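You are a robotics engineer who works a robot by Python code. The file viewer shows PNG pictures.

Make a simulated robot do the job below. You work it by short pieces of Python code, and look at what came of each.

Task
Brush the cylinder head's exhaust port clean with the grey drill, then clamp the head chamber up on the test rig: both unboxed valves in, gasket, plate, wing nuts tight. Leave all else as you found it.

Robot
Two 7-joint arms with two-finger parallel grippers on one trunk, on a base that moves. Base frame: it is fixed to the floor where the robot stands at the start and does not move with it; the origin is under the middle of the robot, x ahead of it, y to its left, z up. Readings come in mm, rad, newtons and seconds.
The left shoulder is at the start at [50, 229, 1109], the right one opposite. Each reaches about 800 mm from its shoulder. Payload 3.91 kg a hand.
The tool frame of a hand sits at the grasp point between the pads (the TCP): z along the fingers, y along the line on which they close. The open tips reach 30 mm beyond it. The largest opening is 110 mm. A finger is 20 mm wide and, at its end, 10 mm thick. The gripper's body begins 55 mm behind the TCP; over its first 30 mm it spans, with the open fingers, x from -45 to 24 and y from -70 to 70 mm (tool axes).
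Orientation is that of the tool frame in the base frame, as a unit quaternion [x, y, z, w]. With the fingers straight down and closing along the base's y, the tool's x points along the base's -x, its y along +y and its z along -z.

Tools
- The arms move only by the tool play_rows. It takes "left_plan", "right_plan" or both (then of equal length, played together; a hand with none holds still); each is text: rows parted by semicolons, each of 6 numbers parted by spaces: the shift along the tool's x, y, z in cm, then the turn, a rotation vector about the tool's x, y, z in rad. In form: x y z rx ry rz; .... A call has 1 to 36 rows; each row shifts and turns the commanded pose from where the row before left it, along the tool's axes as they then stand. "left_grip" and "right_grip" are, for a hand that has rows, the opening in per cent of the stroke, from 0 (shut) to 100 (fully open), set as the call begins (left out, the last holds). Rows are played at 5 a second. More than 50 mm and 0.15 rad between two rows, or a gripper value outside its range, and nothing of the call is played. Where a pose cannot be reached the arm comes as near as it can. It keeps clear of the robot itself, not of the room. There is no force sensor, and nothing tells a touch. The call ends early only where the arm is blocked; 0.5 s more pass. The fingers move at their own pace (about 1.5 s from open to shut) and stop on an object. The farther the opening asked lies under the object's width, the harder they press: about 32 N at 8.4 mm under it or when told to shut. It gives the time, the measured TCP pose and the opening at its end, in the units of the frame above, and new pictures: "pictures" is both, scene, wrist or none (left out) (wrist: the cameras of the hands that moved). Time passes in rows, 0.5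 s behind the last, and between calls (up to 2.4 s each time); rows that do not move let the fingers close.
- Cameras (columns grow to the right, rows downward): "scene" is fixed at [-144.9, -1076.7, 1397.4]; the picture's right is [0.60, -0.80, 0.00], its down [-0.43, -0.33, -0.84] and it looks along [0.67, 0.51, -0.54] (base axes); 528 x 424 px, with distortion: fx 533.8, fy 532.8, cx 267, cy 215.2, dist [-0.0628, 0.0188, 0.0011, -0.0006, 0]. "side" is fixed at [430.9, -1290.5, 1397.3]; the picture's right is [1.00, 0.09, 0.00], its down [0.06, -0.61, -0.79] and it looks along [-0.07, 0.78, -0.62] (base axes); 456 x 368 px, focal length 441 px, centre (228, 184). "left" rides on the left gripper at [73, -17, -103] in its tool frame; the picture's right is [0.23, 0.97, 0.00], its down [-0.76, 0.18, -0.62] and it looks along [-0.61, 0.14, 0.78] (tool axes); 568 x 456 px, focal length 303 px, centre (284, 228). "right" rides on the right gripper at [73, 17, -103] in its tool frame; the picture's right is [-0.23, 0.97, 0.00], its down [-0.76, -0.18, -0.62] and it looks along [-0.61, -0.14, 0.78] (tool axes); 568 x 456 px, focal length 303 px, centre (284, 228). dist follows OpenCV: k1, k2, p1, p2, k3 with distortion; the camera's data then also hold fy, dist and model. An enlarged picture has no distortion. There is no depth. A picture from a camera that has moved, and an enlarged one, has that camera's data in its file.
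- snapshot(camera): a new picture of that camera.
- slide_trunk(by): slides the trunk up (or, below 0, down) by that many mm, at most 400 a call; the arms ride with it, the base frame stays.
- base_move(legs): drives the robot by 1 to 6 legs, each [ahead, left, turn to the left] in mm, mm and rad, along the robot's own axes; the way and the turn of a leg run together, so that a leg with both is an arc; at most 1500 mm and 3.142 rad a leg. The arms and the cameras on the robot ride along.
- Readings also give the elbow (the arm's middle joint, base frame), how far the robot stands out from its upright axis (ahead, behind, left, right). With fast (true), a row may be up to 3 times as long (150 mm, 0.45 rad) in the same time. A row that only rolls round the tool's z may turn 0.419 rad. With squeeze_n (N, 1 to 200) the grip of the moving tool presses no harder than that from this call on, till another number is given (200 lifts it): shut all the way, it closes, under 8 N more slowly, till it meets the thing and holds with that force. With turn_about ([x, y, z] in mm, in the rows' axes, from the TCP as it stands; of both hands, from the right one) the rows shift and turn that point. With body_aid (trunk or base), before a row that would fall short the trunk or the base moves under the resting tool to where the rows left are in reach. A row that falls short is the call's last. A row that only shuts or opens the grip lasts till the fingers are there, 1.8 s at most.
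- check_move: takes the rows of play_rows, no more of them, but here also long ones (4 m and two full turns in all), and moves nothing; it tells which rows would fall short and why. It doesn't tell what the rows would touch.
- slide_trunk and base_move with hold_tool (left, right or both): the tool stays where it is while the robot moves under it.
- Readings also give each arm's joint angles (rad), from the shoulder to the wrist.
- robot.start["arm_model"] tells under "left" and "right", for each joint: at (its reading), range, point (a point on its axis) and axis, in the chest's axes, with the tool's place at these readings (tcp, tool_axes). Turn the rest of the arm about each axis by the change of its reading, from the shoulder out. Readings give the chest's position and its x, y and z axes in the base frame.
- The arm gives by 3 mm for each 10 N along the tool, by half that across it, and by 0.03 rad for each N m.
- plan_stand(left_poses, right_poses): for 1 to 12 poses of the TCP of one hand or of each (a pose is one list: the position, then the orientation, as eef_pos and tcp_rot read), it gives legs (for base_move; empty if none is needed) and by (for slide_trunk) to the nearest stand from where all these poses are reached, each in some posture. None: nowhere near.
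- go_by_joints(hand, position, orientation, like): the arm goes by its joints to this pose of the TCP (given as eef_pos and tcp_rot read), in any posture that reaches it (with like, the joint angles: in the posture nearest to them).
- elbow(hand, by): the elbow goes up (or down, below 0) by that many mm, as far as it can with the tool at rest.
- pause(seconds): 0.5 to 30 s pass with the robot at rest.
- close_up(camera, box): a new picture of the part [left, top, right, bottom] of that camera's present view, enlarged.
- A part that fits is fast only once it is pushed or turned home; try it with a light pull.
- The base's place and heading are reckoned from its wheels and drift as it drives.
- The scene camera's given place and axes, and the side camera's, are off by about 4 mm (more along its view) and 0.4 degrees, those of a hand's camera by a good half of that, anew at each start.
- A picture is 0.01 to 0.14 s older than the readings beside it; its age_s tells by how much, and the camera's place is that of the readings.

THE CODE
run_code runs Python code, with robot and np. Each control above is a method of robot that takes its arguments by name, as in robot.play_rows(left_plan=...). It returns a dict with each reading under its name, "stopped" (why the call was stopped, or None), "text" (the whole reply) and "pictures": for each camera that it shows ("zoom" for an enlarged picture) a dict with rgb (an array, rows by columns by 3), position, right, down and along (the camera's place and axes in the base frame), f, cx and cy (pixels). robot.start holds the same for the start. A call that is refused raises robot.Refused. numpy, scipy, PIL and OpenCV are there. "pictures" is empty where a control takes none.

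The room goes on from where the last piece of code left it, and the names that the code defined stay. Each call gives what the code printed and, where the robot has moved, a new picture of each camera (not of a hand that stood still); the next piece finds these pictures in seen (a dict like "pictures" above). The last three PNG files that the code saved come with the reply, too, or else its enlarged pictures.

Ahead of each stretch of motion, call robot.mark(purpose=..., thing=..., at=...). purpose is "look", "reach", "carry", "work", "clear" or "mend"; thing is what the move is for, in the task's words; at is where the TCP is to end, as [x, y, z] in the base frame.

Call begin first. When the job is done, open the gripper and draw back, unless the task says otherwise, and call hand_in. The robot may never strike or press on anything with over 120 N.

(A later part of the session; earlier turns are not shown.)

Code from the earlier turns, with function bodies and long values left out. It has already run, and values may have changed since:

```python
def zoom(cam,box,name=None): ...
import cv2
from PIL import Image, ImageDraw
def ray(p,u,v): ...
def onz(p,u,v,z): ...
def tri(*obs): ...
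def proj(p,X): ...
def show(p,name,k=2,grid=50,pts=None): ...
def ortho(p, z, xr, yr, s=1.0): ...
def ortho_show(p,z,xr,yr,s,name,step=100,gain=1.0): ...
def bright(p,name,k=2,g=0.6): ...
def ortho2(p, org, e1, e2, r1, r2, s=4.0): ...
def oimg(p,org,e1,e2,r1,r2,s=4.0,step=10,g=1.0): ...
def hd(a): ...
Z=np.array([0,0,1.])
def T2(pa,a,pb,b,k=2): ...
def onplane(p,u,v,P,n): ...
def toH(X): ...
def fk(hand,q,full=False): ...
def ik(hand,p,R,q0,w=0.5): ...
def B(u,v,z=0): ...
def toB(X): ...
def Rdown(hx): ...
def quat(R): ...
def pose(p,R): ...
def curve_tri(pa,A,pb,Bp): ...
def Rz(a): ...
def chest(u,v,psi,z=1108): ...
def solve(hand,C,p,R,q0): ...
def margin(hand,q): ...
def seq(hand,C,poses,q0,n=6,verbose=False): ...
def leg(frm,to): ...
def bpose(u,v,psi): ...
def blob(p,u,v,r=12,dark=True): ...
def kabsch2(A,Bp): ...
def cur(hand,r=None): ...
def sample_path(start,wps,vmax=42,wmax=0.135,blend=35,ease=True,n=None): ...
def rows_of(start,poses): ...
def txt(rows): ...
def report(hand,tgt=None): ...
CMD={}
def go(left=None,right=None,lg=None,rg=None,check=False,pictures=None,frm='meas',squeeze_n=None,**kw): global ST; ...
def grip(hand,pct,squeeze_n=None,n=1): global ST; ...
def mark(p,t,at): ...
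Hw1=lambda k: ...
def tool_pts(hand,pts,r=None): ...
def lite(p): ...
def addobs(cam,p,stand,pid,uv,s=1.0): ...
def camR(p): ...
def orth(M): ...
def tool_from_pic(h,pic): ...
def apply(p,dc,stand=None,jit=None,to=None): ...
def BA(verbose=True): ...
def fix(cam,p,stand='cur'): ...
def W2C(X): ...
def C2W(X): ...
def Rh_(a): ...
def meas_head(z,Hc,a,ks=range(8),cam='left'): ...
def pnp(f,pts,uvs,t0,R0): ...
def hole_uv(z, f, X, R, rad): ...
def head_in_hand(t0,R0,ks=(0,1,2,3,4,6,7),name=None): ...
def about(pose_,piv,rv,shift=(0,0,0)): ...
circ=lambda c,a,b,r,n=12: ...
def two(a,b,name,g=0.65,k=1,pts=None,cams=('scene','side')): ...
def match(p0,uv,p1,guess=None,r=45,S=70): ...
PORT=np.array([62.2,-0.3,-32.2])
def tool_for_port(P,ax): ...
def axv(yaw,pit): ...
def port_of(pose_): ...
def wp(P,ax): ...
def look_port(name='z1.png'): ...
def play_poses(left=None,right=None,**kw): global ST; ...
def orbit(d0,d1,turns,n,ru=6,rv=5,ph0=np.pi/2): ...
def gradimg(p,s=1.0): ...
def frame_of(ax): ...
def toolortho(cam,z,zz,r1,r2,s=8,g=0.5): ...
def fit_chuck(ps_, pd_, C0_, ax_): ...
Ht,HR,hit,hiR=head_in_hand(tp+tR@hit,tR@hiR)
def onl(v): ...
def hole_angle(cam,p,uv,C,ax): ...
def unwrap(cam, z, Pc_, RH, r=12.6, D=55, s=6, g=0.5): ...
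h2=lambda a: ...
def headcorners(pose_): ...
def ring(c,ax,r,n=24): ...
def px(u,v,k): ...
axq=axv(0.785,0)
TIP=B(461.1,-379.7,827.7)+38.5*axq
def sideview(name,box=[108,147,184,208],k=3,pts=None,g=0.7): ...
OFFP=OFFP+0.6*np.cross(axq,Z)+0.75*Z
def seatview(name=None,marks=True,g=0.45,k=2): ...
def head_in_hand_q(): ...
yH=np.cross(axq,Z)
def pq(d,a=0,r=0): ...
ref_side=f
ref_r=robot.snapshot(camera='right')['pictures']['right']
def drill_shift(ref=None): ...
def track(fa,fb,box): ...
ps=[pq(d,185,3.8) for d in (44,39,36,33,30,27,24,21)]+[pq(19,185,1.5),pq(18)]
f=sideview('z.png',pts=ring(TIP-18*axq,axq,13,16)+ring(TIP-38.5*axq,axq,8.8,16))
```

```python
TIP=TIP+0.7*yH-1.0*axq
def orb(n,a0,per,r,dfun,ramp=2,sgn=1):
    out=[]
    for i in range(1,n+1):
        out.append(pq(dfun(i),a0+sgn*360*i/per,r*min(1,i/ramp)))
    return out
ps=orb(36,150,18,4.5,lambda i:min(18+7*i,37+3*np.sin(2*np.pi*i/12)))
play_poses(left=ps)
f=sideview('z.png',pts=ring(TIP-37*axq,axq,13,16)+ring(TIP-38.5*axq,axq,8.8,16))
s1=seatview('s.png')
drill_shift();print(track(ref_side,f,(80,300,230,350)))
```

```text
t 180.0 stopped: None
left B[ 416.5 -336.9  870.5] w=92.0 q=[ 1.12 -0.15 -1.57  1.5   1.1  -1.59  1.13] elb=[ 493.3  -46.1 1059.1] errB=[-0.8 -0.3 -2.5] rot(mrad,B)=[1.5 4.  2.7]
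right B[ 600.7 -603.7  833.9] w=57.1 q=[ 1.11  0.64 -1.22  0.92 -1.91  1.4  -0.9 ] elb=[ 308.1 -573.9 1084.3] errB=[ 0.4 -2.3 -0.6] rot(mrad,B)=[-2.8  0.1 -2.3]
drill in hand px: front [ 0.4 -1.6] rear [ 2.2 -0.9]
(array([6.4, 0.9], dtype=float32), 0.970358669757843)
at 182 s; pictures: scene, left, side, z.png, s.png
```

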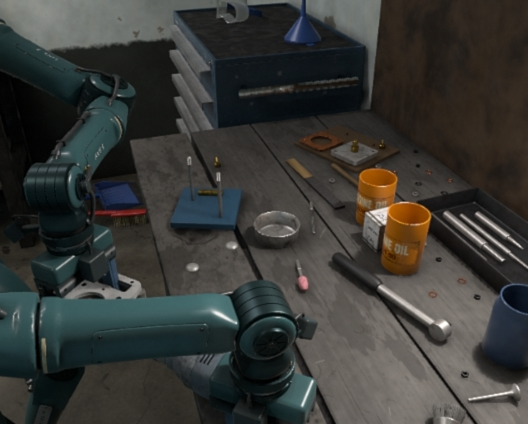

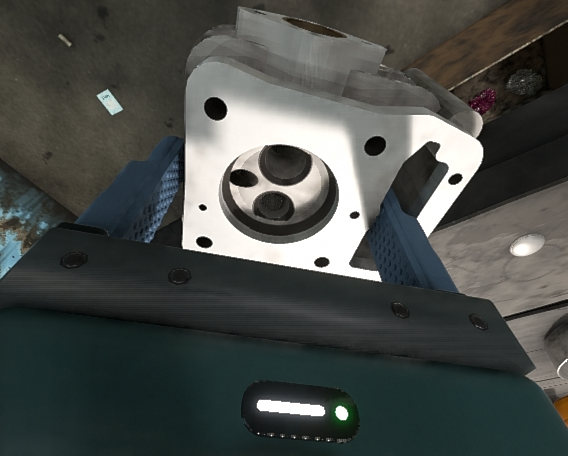

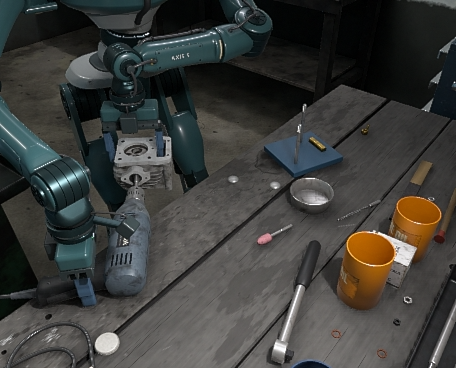

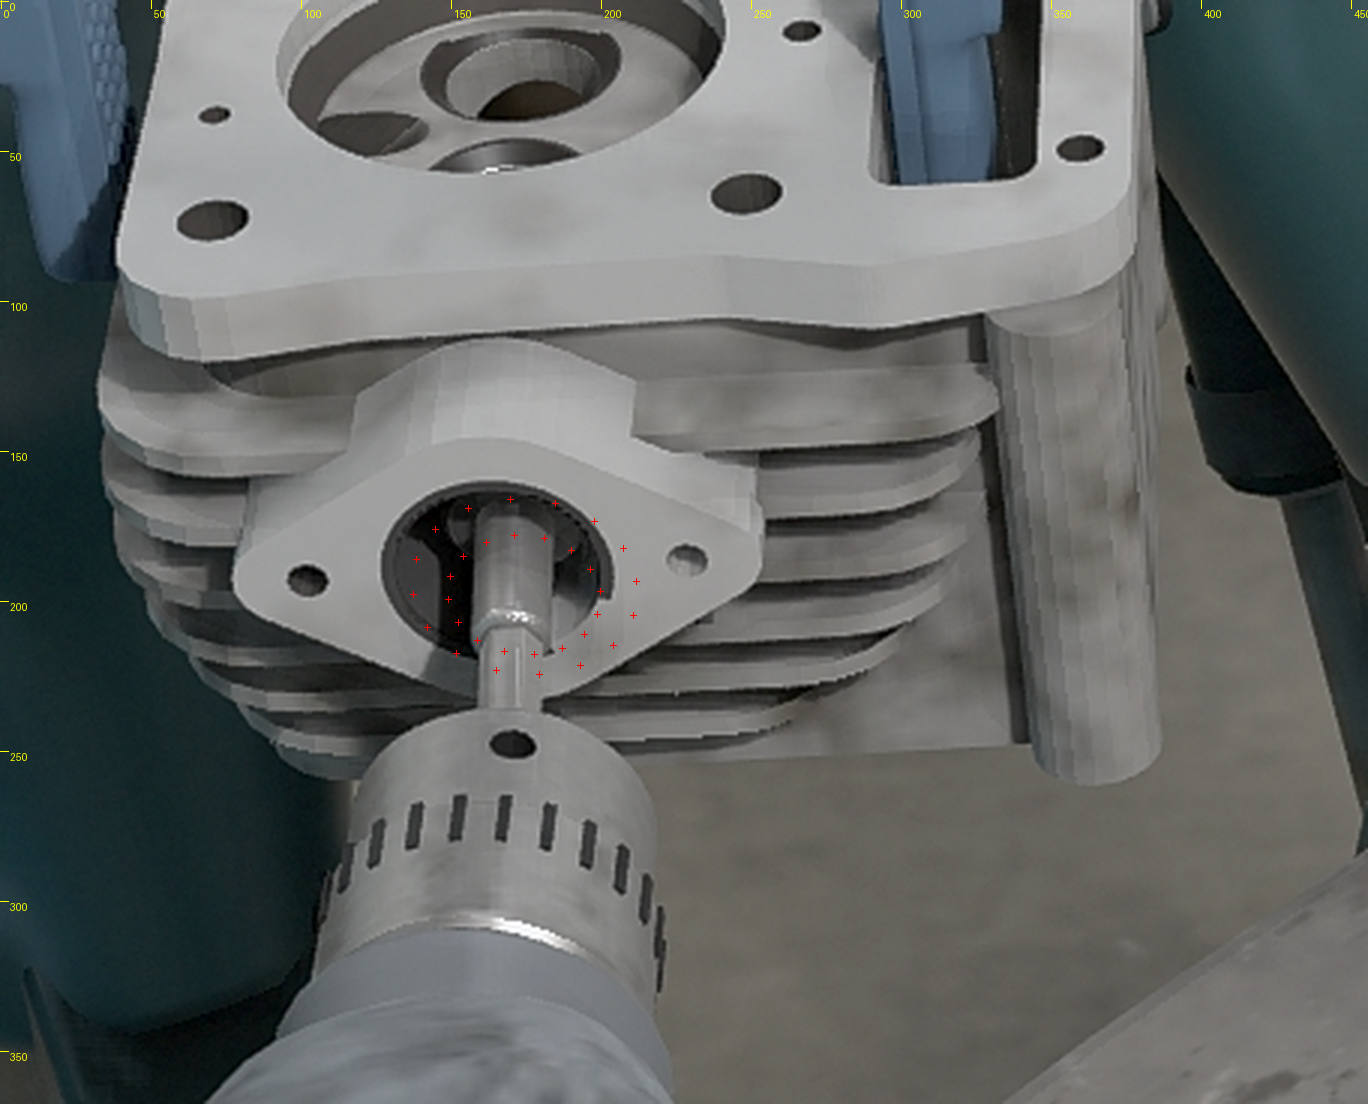

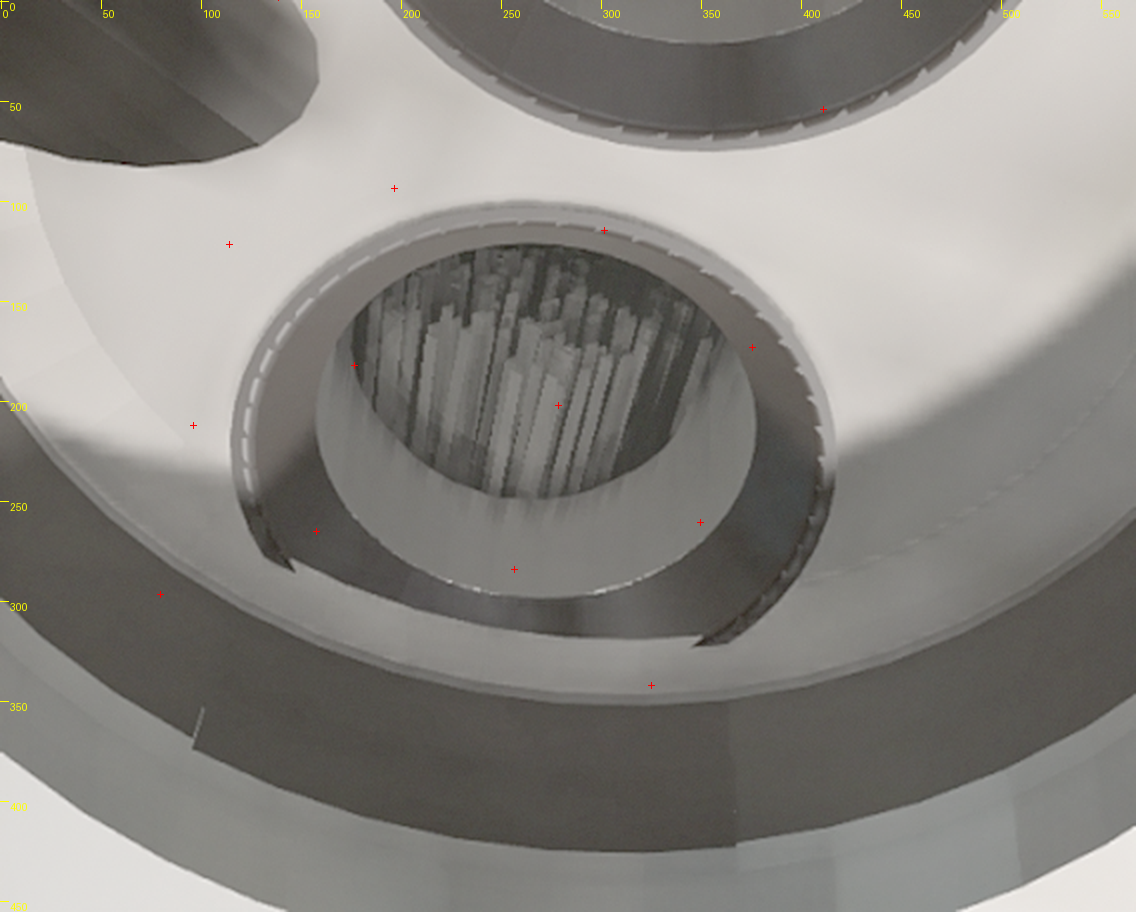

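```python
TIP=TIP+2.0*yH
ps=[pq(37.5,150,1.5),pq(39),pq(42),pq(45),pq(48),pq(49.5)]
mark('mend',"brush bit back into the chuck",ps[-1][0])
play_poses(left=ps)
f=sideview('z.png',pts=ring(TIP-49.5*axq,axq,13,16)+ring(TIP-38.5*axq,axq,8.8,16))
drill_shift();print(track(ref_side,f,(80,300,230,350)))
```

```text
t 183.9 stopped: None
left B[ 428.9 -340.1  867.8] w=92.0 q=[ 1.12 -0.16 -1.56  1.44  1.11 -1.58  1.08] elb=[ 493.8  -45.4 1060.2] errB=[-0.2  2.3 -1.3] rot(mrad,B)=[10.   9.2  2.8]
right B[ 601.2 -604.2  832.9] w=57.1 q=[ 1.11  0.64 -1.22  0.92 -1.91  1.4  -0.91] elb=[ 308.1 -573.9 1084.3] errB=[ 0.9 -2.8 -1.6] rot(mrad,B)=[-1.5 -1.3 -6.2]
drill in hand px: front [ 0.4 -1.7] rear [ 2.4 -0.9]
(array([6.7, 3.1], dtype=float32), 0.9502593874931335)
at 185 s; pictures: scene, left, side, z.png
```

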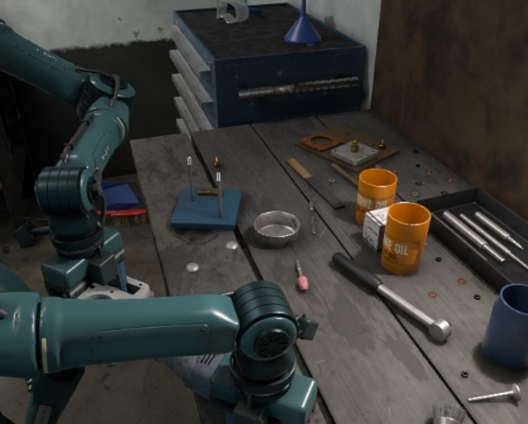

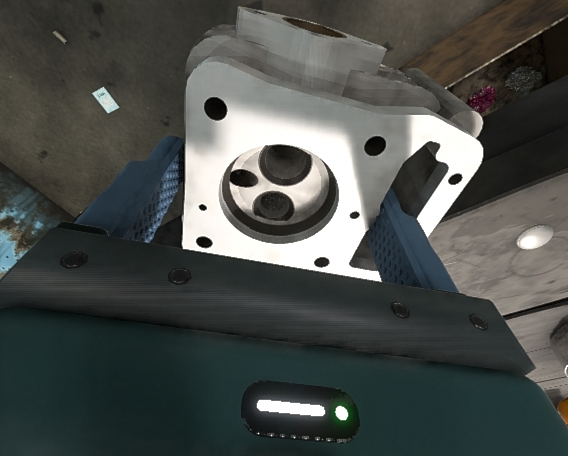

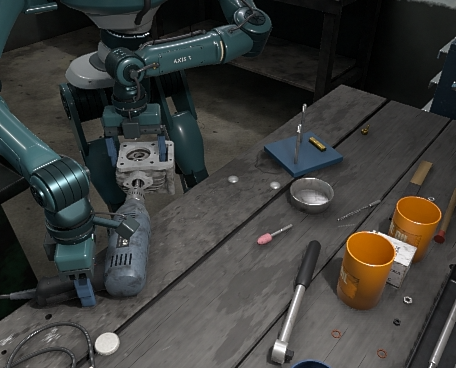

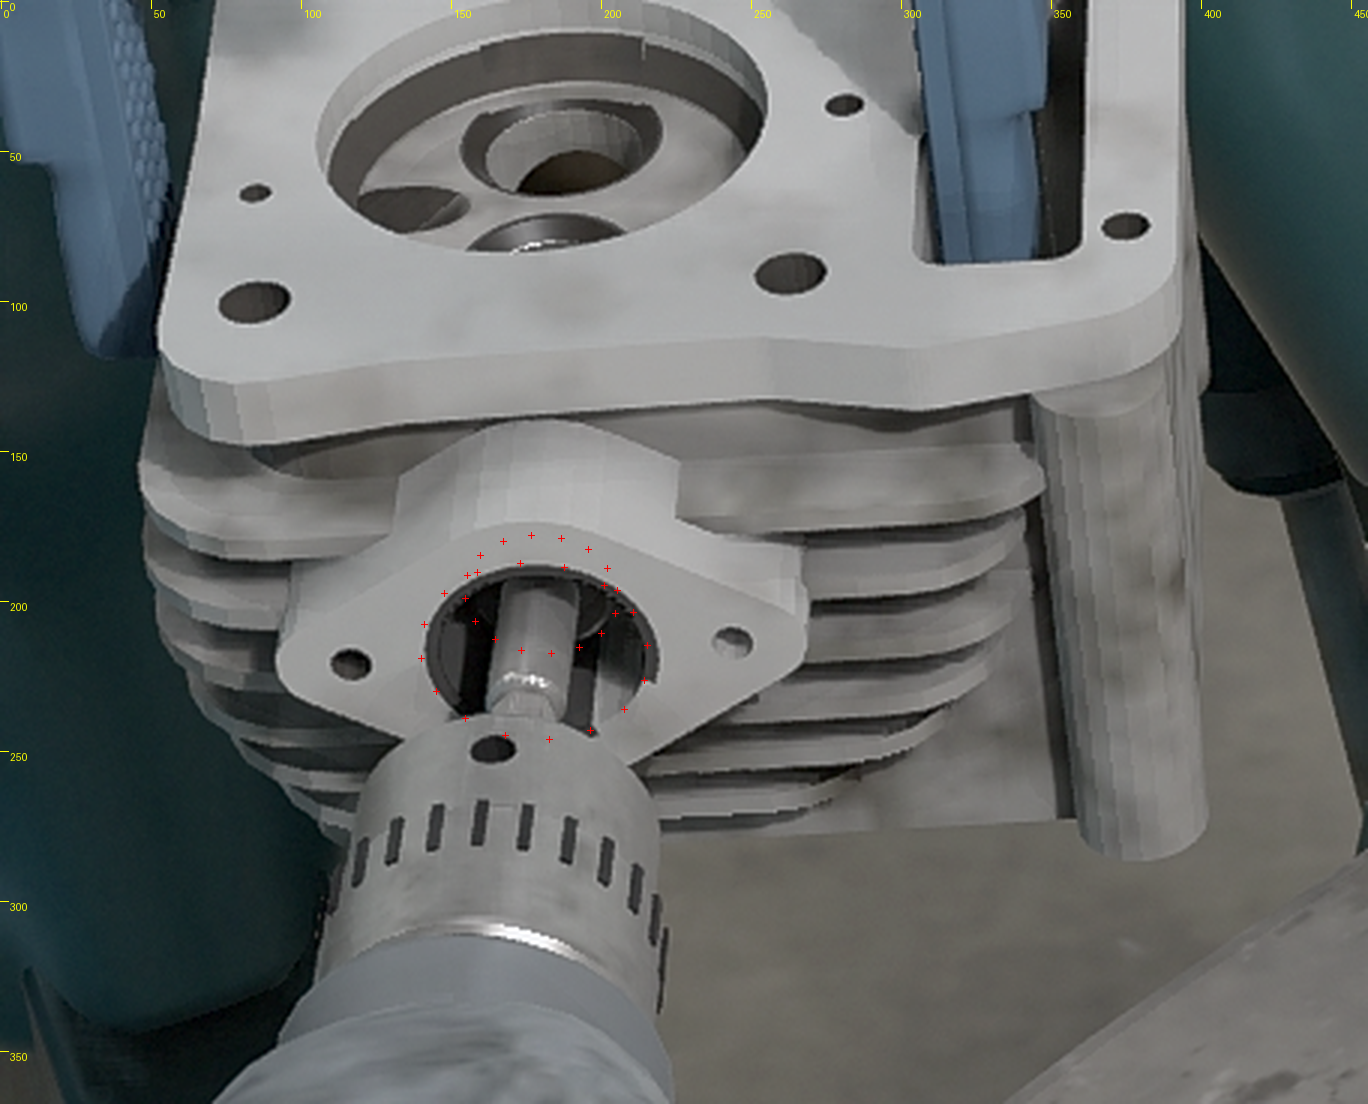

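```python
ps=[pq(46),pq(37),pq(27),pq(20),pq(17)]
mark('work',"brush the exhaust port",ps[-1][0])
play_poses(left=ps)
f=sideview('z.png',pts=ring(TIP-17*axq,axq,13,16))
s1=seatview('s.png')
drill_shift();print(track(ref_side,f,(80,300,230,350)))
```

```text
t 186.2 stopped: None
left B[ 406.2 -319.6  868.5] w=92.0 q=[ 1.12 -0.1  -1.59  1.59  1.09 -1.59  1.18] elb=[ 503.   -29.8 1056.8] errB=[ 0.  -0.1 -0.6] rot(mrad,B)=[3.5 3.8 2.8]
right B[ 601.  -604.2  832.9] w=57.1 q=[ 1.11  0.64 -1.22  0.92 -1.91  1.4  -0.9 ] elb=[ 305.8 -575.1 1079.7] errB=[ 0.7 -2.9 -1.6] rot(mrad,B)=[-1.5 -1.3 -4.2]
drill in hand px: front [ 0.5 -1.8] rear [ 2.6 -0.9]
(array([6.8, 2.9], dtype=float32), 0.9621509313583374)
at 188 s; pictures: scene, left, side, z.png, s.png
```

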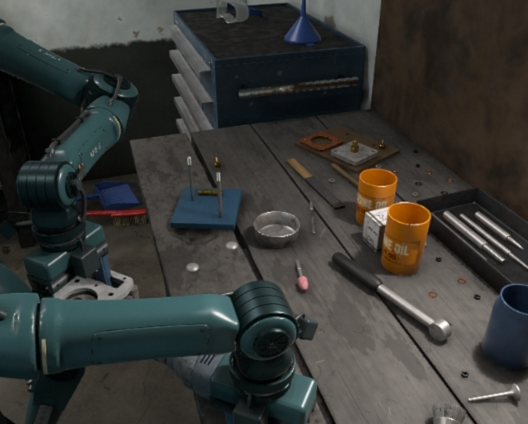

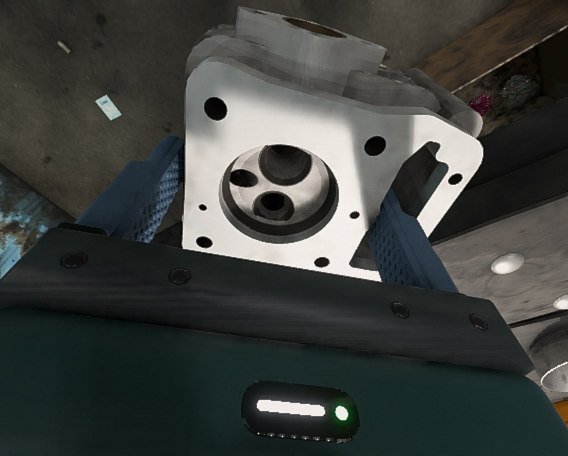

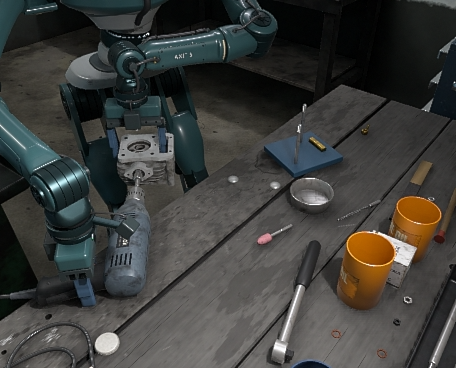

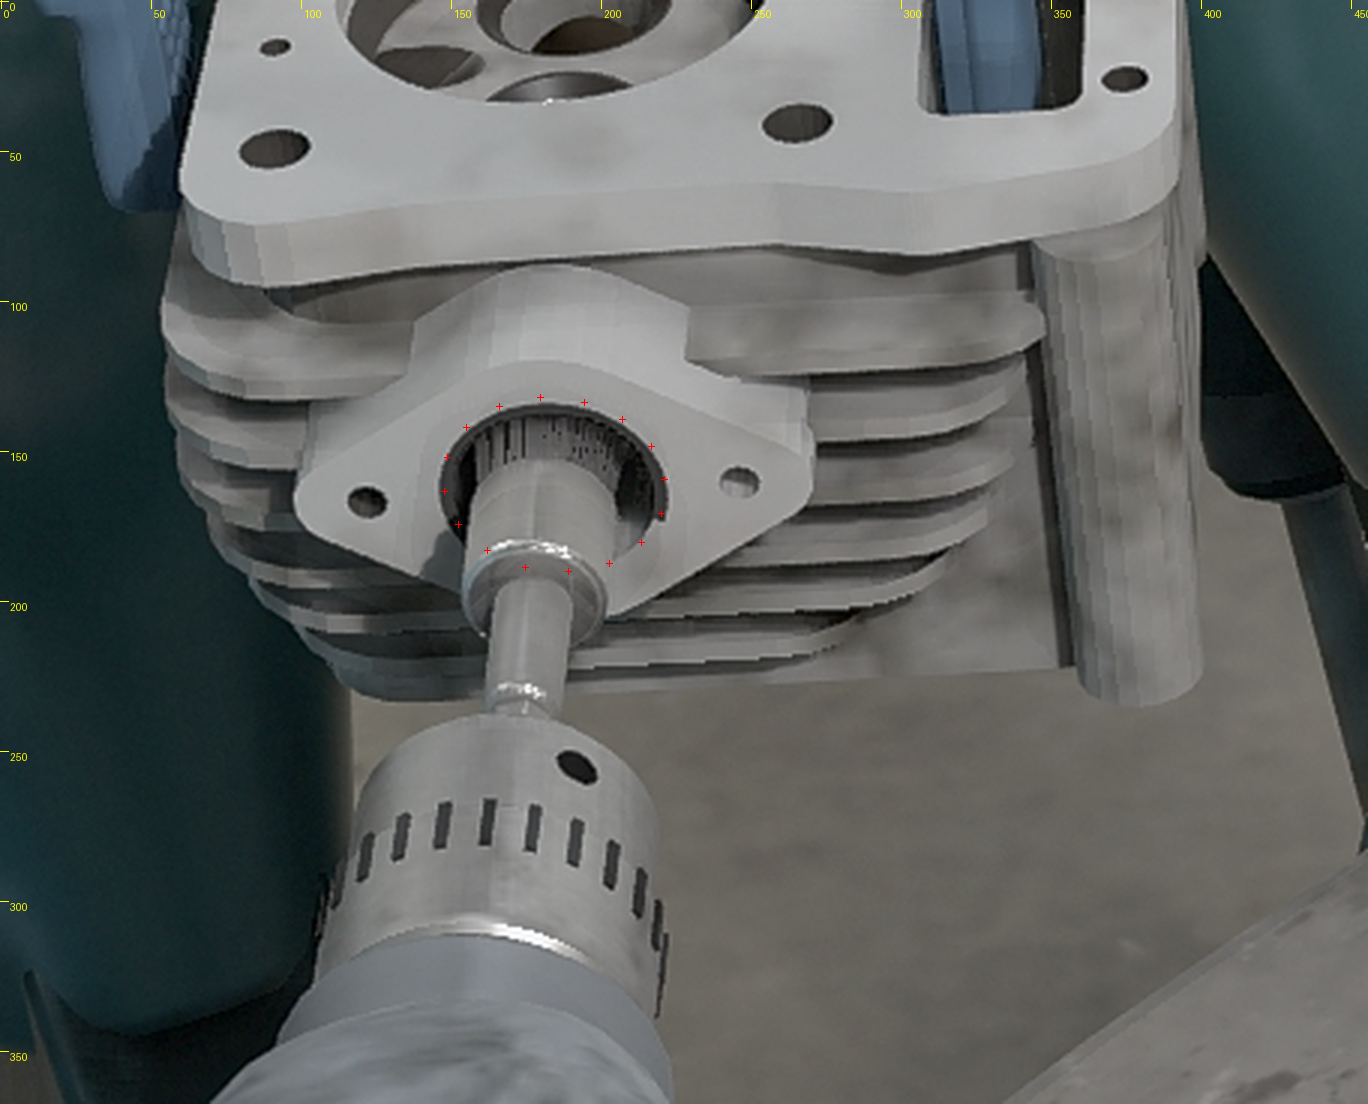

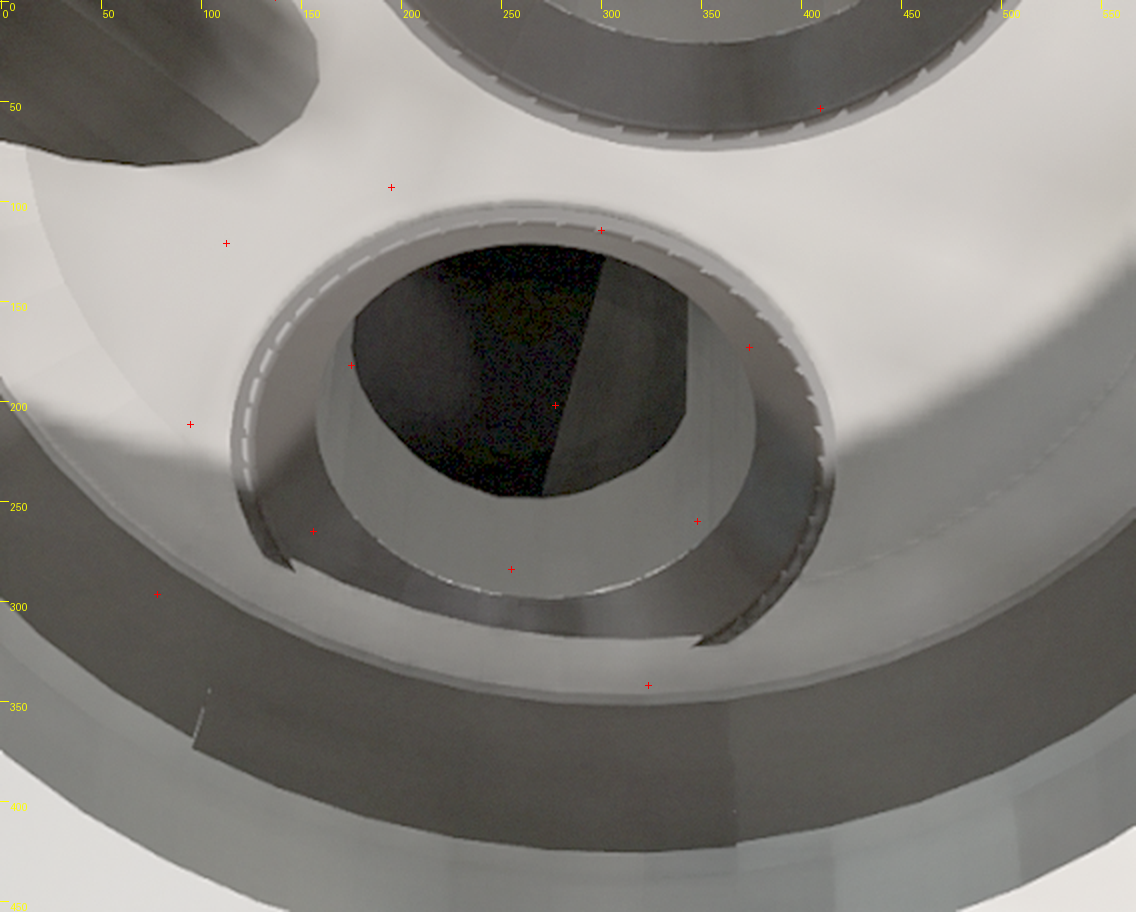

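```python
TIP=TIP-0.8*yH-0.8*axq-0.4*Z
def sector(a,r=4.5,n1=14,n2=14,d_from=17,dend=47.5,dr=0.0,a_from=None):
    ps=[]
    if d_from>30: ps+=[pq(38,a,1.5),pq(24,a,2.5)]
    for i in range(n1): ps.append(pq(14+3*np.cos(2*np.pi*i/7),a+6*np.sin(2*np.pi*i/7),(r+dr*i/28)*min(1,(i+2)/3)))
    ps+=[pq(24,a,r+dr/2)]
    for i in range(n2): ps.append(pq(33+(dend-3-33)*i/(n2-1),a+6*np.sin(2*np.pi*i/7),r+dr*(i+14)/28))
    ps+=[pq(dend-1,a,r+dr-0.5),pq(dend,a,r+dr-1)]
    return ps
ps=sector(192)
play_poses(left=ps)
f=sideview('z.png',pts=ring(TIP-47.5*axq,axq,13,16))
drill_shift();print(track(ref_side,f,(80,300,230,350)))
```

```text
t 196.5 stopped: None
left B[ 426.1 -339.2  870.6] w=92.0 q=[ 1.13 -0.15 -1.56  1.46  1.11 -1.59  1.09] elb=[ 495.6  -45.1 1061.6] errB=[-2.2  2.5 -1.5] rot(mrad,B)=[12.   9.   2.8]
right B[ 601.  -604.   832.9] w=57.1 q=[ 1.11  0.64 -1.22  0.92 -1.91  1.4  -0.91] elb=[ 305.8 -575.1 1079.7] errB=[ 0.7 -2.6 -1.6] rot(mrad,B)=[-2.8  0.1 -0.3]
drill in hand px: front [ 0.6 -2.5] rear [ 3.3 -1.5]
(array([4. , 1.9], dtype=float32), 0.9686138033866882)
at 197 s; pictures: scene, left, side, z.png
```

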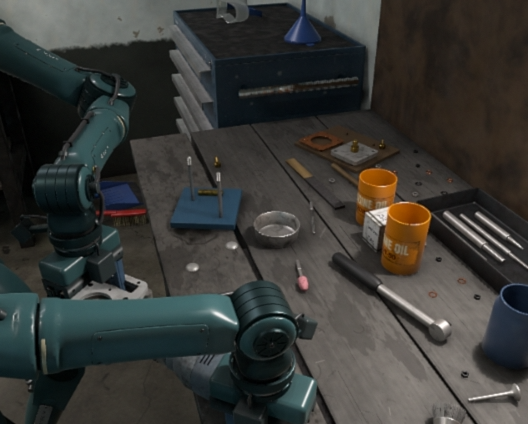

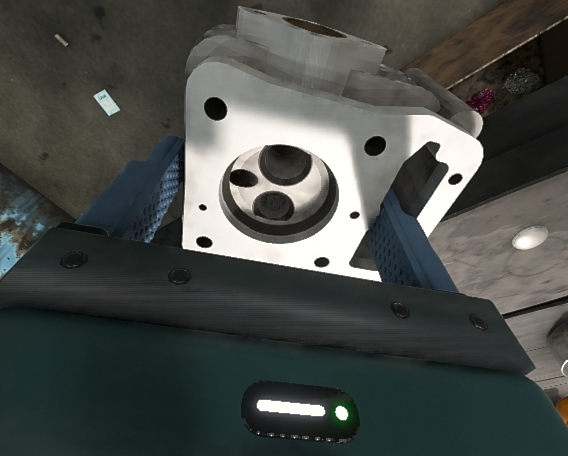

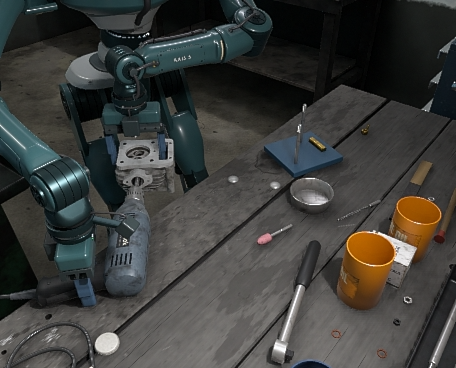

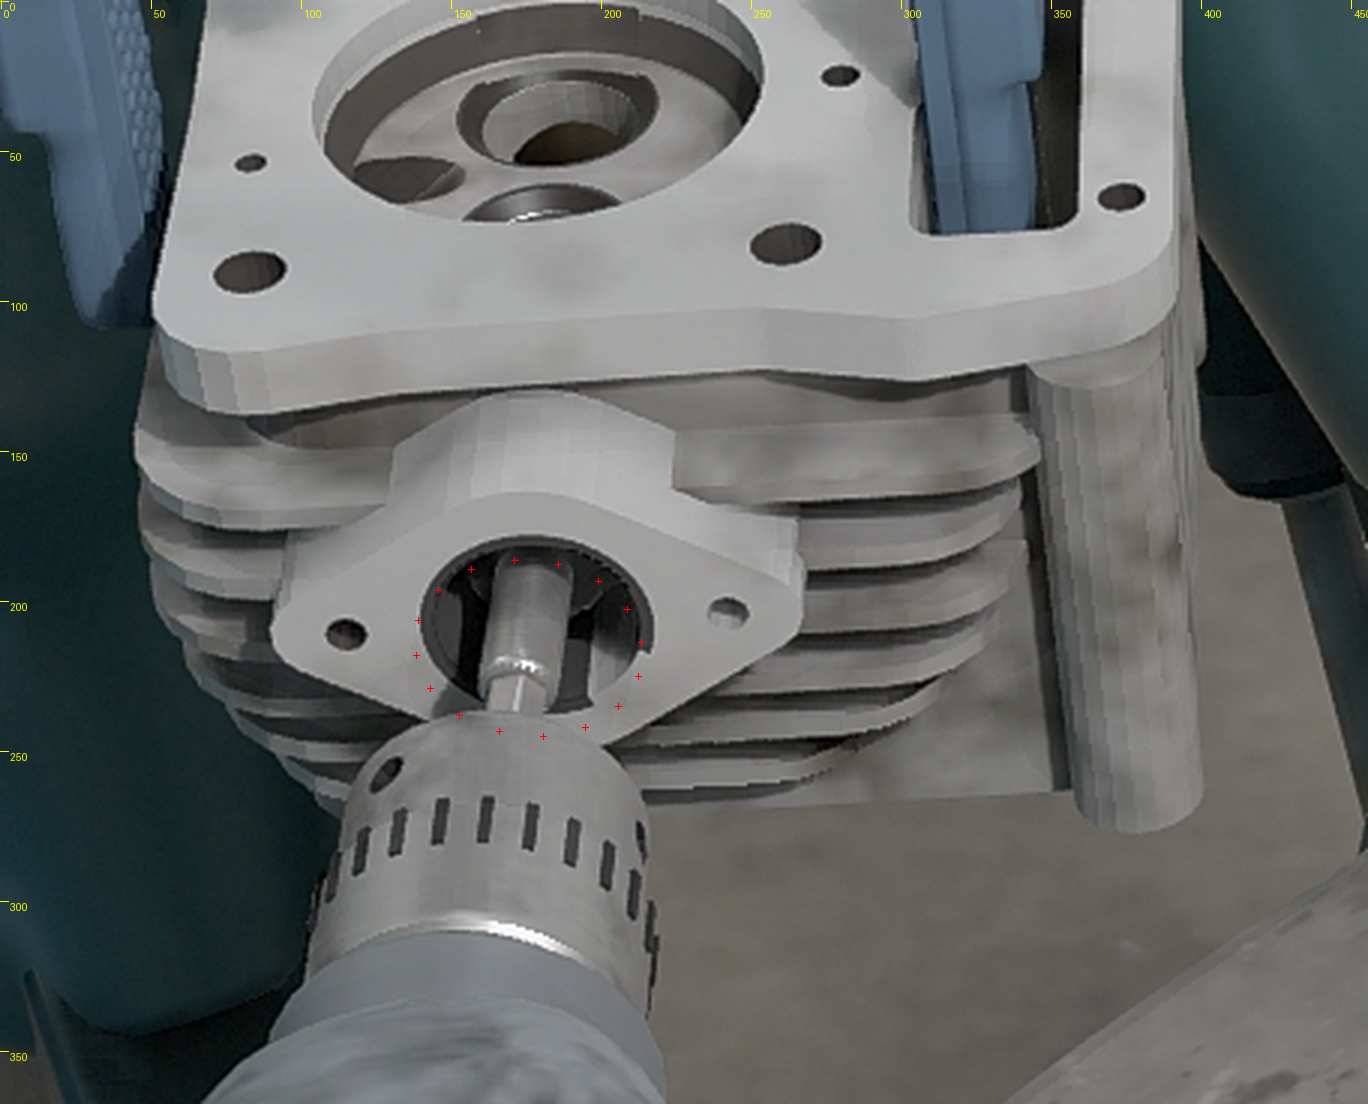

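```python
def gray(f): return cv2.cvtColor(f['rgb'],cv2.COLOR_RGB2GRAY).astype(np.float32)
SB=[108,147,184,208]
def meas(verbose=True):
    z=zoom('side',SB);f=fix('side',z);g=gray(f)
    dsh,q=track(ref_side,f,(80,300,230,350))
    cx=int(round(169+dsh[0]));y0=195
    band=cv2.GaussianBlur(g,(0,0),0.8)[y0:236+int(round(dsh[1]))-3,cx-9:cx+10]
    prof=np.sort(band,1)[:,-8:].mean(1);j=int(np.argmax(prof))
    walk=(226.3+dsh[1]-(y0+j))/1.53
    # port centre from the flange's left bolt hole and outline
    ps_,q2=track(ref_side,f,(98,112,140,150))
    pc=np.array([182.0,128.6])+ps_
    if verbose: print('drill px',dsh.round(1),'walk %.1f mm (peak %.0f)'%(walk,prof[j]),'port px',pc.round(1),'%.2f'%q2)
    return dict(f=f,dsh=dsh,walk=walk,pc=pc,t=None)
m=meas()
TIP=TIP-1.0*yH
mark('mend',"brush bit back into the chuck",pq(49.5)[0])
play_poses(left=[pq(48,190,1),pq(49),pq(49.7)])
m=meas()
if m['walk']>1.5:
    robot.pause(seconds=1.0);m=meas()
if m['walk']<=1.5:
    mark('work',"brush the exhaust port",pq(17)[0])
    play_poses(left=[pq(46),pq(37),pq(27),pq(20),pq(17)])
    m=meas();s1=seatview('s.png')
f=sideview('z.png',pts=ring(TIP-17*axq,axq,13,16))
```

```text
drill px [3.  2.1] walk 4.8 mm (peak 177) port px [175.9 208.4] 0.97
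t 201.0 stopped: None
left B[ 427.2 -342.4  867.1] w=92.0 q=[ 1.13 -0.16 -1.56  1.44  1.11 -1.58  1.08] elb=[ 492.6  -49.2 1061. ] errB=[-1.4  2.  -1.6] rot(mrad,B)=[10.   9.2  2.8]
right B[ 601.  -604.2  832.8] w=57.1 q=[ 1.11  0.64 -1.22  0.92 -1.91  1.4  -0.91] elb=[ 305.8 -575.1 1079.7] errB=[ 0.8 -2.8 -1.7] rot(mrad,B)=[-4.3 -1.2 -0.3]
drill px [3.  2.1] walk 0.3 mm (peak 174) port px [171.4 220.7] 0.96
t 202.3 stopped: None
left B[ 405.2 -320.9  869.8] w=92.0 q=[ 1.11 -0.11 -1.59  1.59  1.09 -1.6   1.18] elb=[ 498.6  -30.9 1056.1] errB=[-0.2  0.4  1.1] rot(mrad,B)=[-0.6  2.2  2.7]
right B[ 601.2 -606.   833.9] w=57.1 q=[ 1.11  0.64 -1.22  0.92 -1.91  1.4  -0.9 ] elb=[ 305.8 -575.1 1079.7] errB=[ 0.9 -4.6 -0.6] rot(mrad,B)=[-5.8 -2.6 -2.3]
drill px [5.8 1.9] walk -1.8 mm (peak 178) port px [177.9 163.7] 0.99
at 204 s; pictures: scene, left, side, s.png, z.png
```

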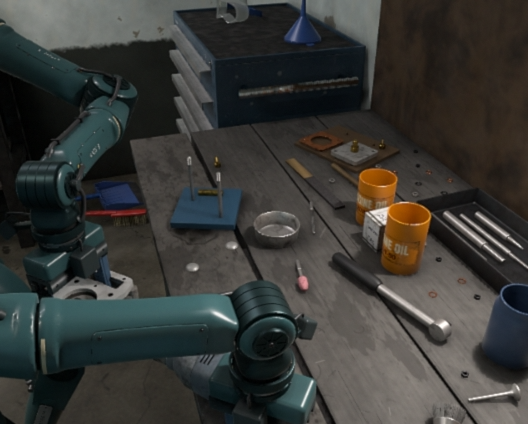

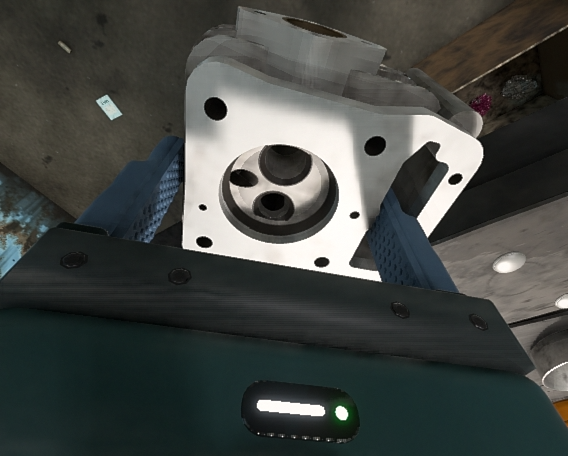

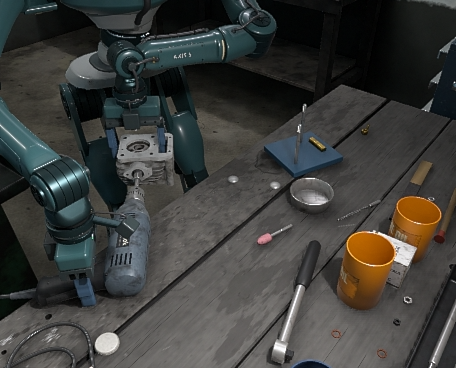

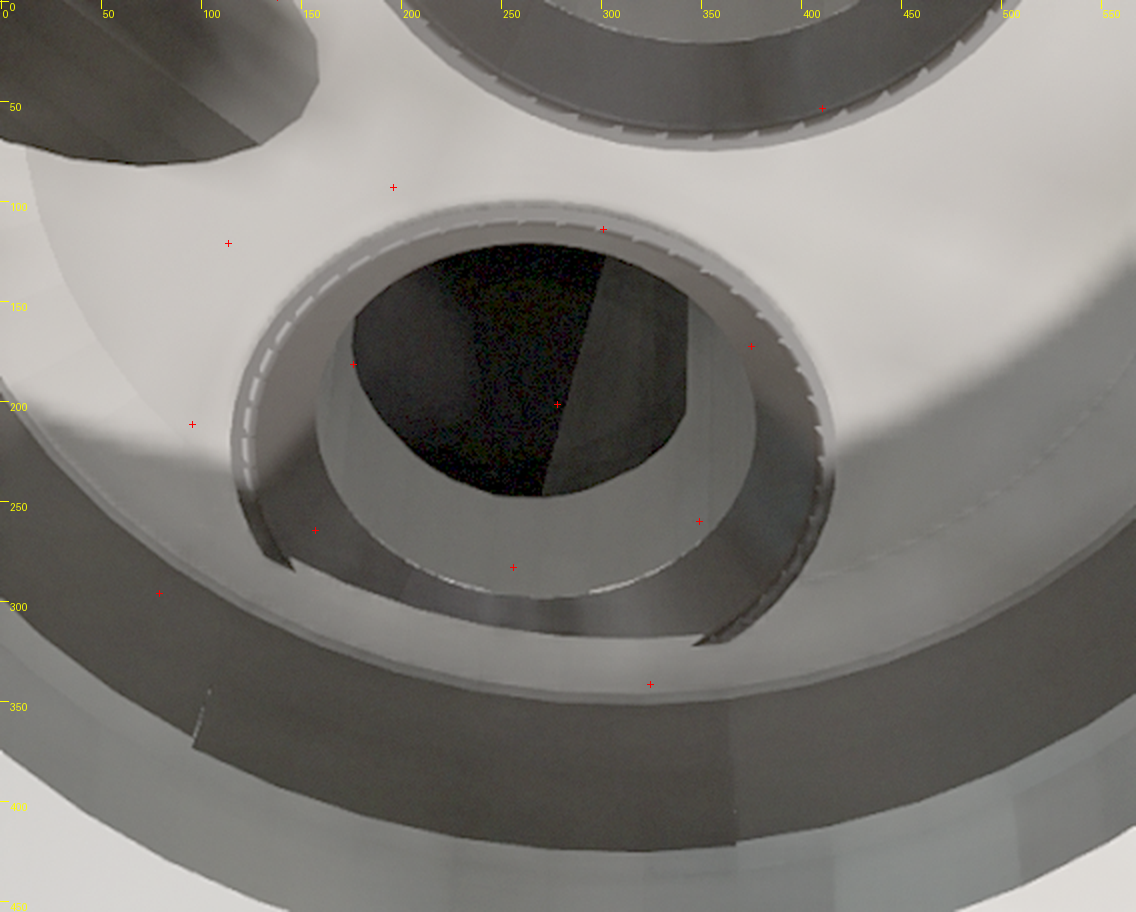

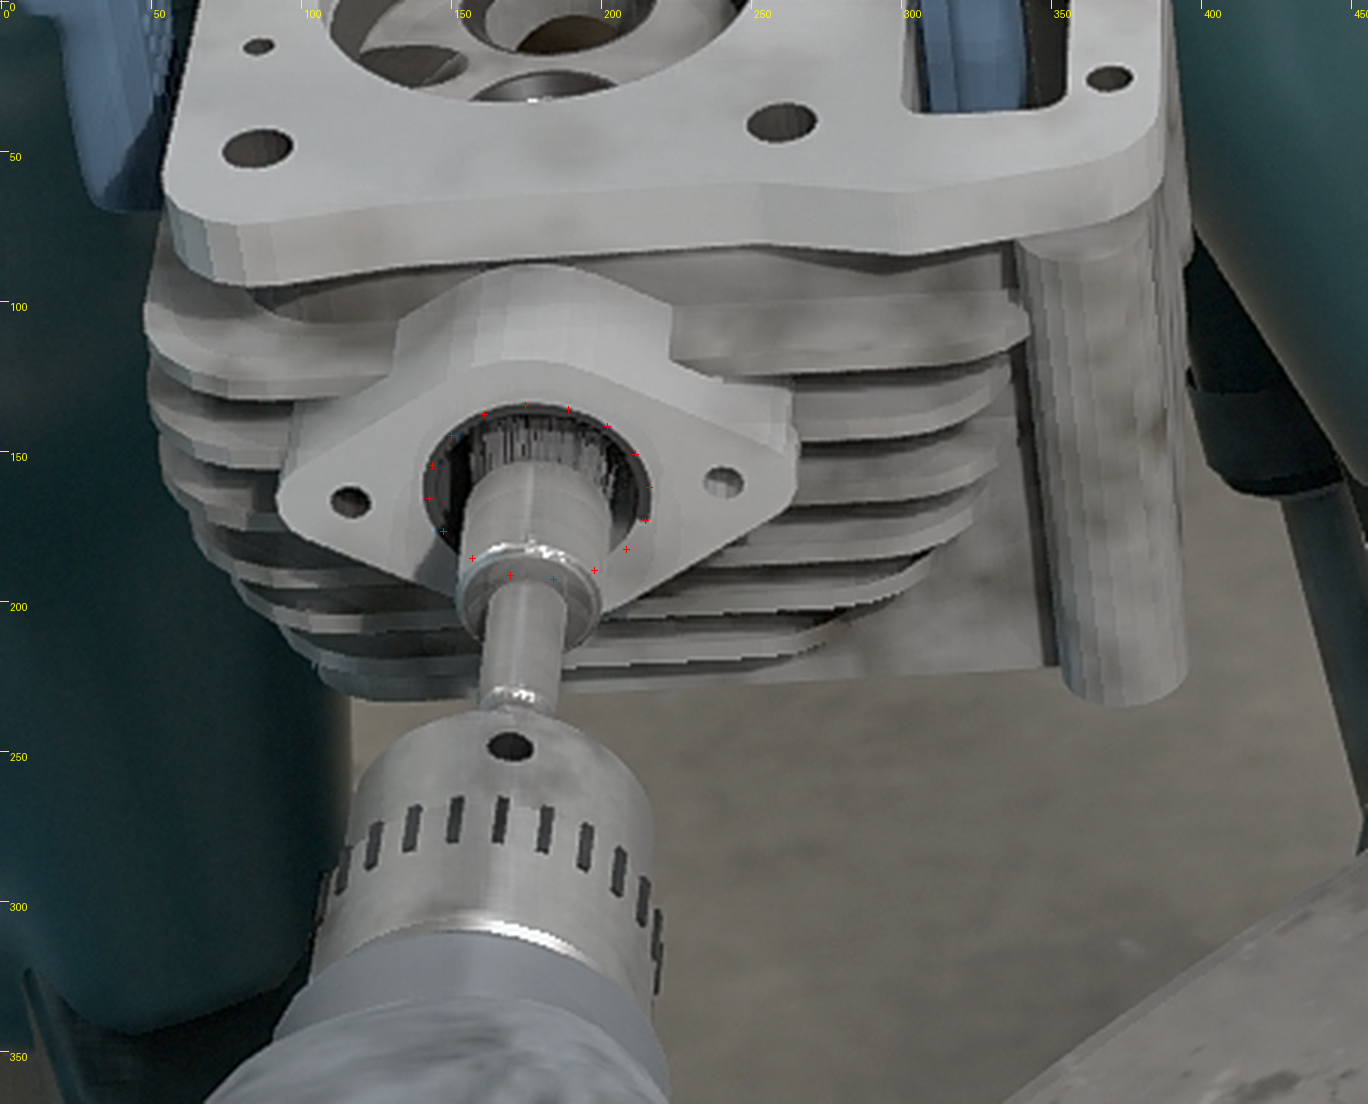

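```python
def rim(m):
    g=gray(m['f']);out=[]
    for a in range(0,360,45):
        v=[]
        for da in (-12,0,12):
            t=np.radians(a+da);x=m['pc'][0]+0.3+36.3*np.sin(t)-1.4*np.cos(t);y=m['pc'][1]-28.0*np.cos(t)-1.0*np.sin(t)
            v.append(cv2.getRectSubPix(g,(1,1),(float(x),float(y)))[0,0])
        out.append(int(np.median(v)))
    return out
def meas2():
    m=meas(False);fe,q=track(fer_ref['f'],m['f'],(150,178,203,212));m['fe']=fe
    print('drill',(m['dsh']-fer_ref['dsh']).round(1),'ferrule',fe.round(1),'%.2f'%q,'port',(m['pc']-fer_ref['pc']).round(1),'walk %.1f'%m['walk'],'rim',rim(m))
    return m
fer_ref=meas();LOG=[]
m=meas2()
for r in (2.2,2.9,3.6):
    robot.play_rows(left_plan=txt(rows_of(CMD['left'],[pq(17,285,r)])));CMD['left']=pq(17,285,r)
    print(r,end=' ');m=meas2();LOG.append(m)
    if m['walk']>3: break
for i in range(5):
    if m['walk']>3: break
    ST=robot.pause(seconds=0.7);print(ST['clock'],end=' ');m=meas2();LOG.append(m)
if m['walk']>3:
    play_poses(left=[pq(17)]);m=meas2();LOG.append(m)
im=np.hstack([x['f']['rgb'][115:260,120:240] for x in [fer_ref]+LOG]);im=(255*(im/255.)**0.6).astype(np.uint8)
n=im.shape[1]//120;im=np.pad(im,((0,0),(0,1200-im.shape[1]),(0,0)));im=np.vstack([im[:,:600],im[:,600:]])
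Image.fromarray(im).resize((1800,870),Image.LANCZOS).save('seq.png')
```

```text
drill px [5.8 1.9] walk -1.2 mm (peak 168) port px [177.7 164.1] 0.96
drill [-0.1 -0. ] ferrule [ 0.1 -0. ] 0.98 port [-0. -0.] walk -1.2 rim [32, 28, 28, 103, 70, 80, 30, 30]
2.2 drill [ 0. -0.] ferrule [0.2 0. ] 0.89 port [7.1 2.6] walk -1.2 rim [30, 27, 30, 109, 63, 105, 28, 30]
2.9 drill [ 1.1 -0. ] ferrule [1.4 3.4] 0.89 port [9.2 3.2] walk -3.1 rim [31, 28, 31, 108, 75, 108, 28, 27]
3.6 drill [ 2.1 -0. ] ferrule [ 4.1 -0.2] 0.91 port [9.5 3.5] walk -1.2 rim [29, 27, 27, 105, 84, 91, 27, 30]
208.4 drill [ 1.7 -0.3] ferrule [ 4.4 -0.1] 0.90 port [9.3 3.4] walk -1.3 rim [28, 26, 27, 106, 86, 71, 26, 31]
209.2 drill [ 2. -0.] ferrule [ 4.2 -0.1] 0.88 port [9.3 3.4] walk -1.2 rim [28, 26, 28, 106, 86, 65, 28, 31]
210.1 drill [ 1.9 -0.1] ferrule [ 4.3 -0.1] 0.92 port [9.3 3.4] walk -1.2 rim [28, 27, 28, 107, 85, 65, 27, 30]
210.9 drill [ 1.6 -0.3] ferrule [4.7 0. ] 0.90 port [9.4 3.4] walk -1.3 rim [28, 26, 27, 107, 85, 64, 27, 29]
211.8 drill [ 2.  -0.1] ferrule [4.6 0. ] 0.88 port [9.4 3.4] walk -1.9 rim [28, 27, 27, 106, 83, 66, 27, 31]
at 212 s; pictures: scene, left, side, seq.png
```

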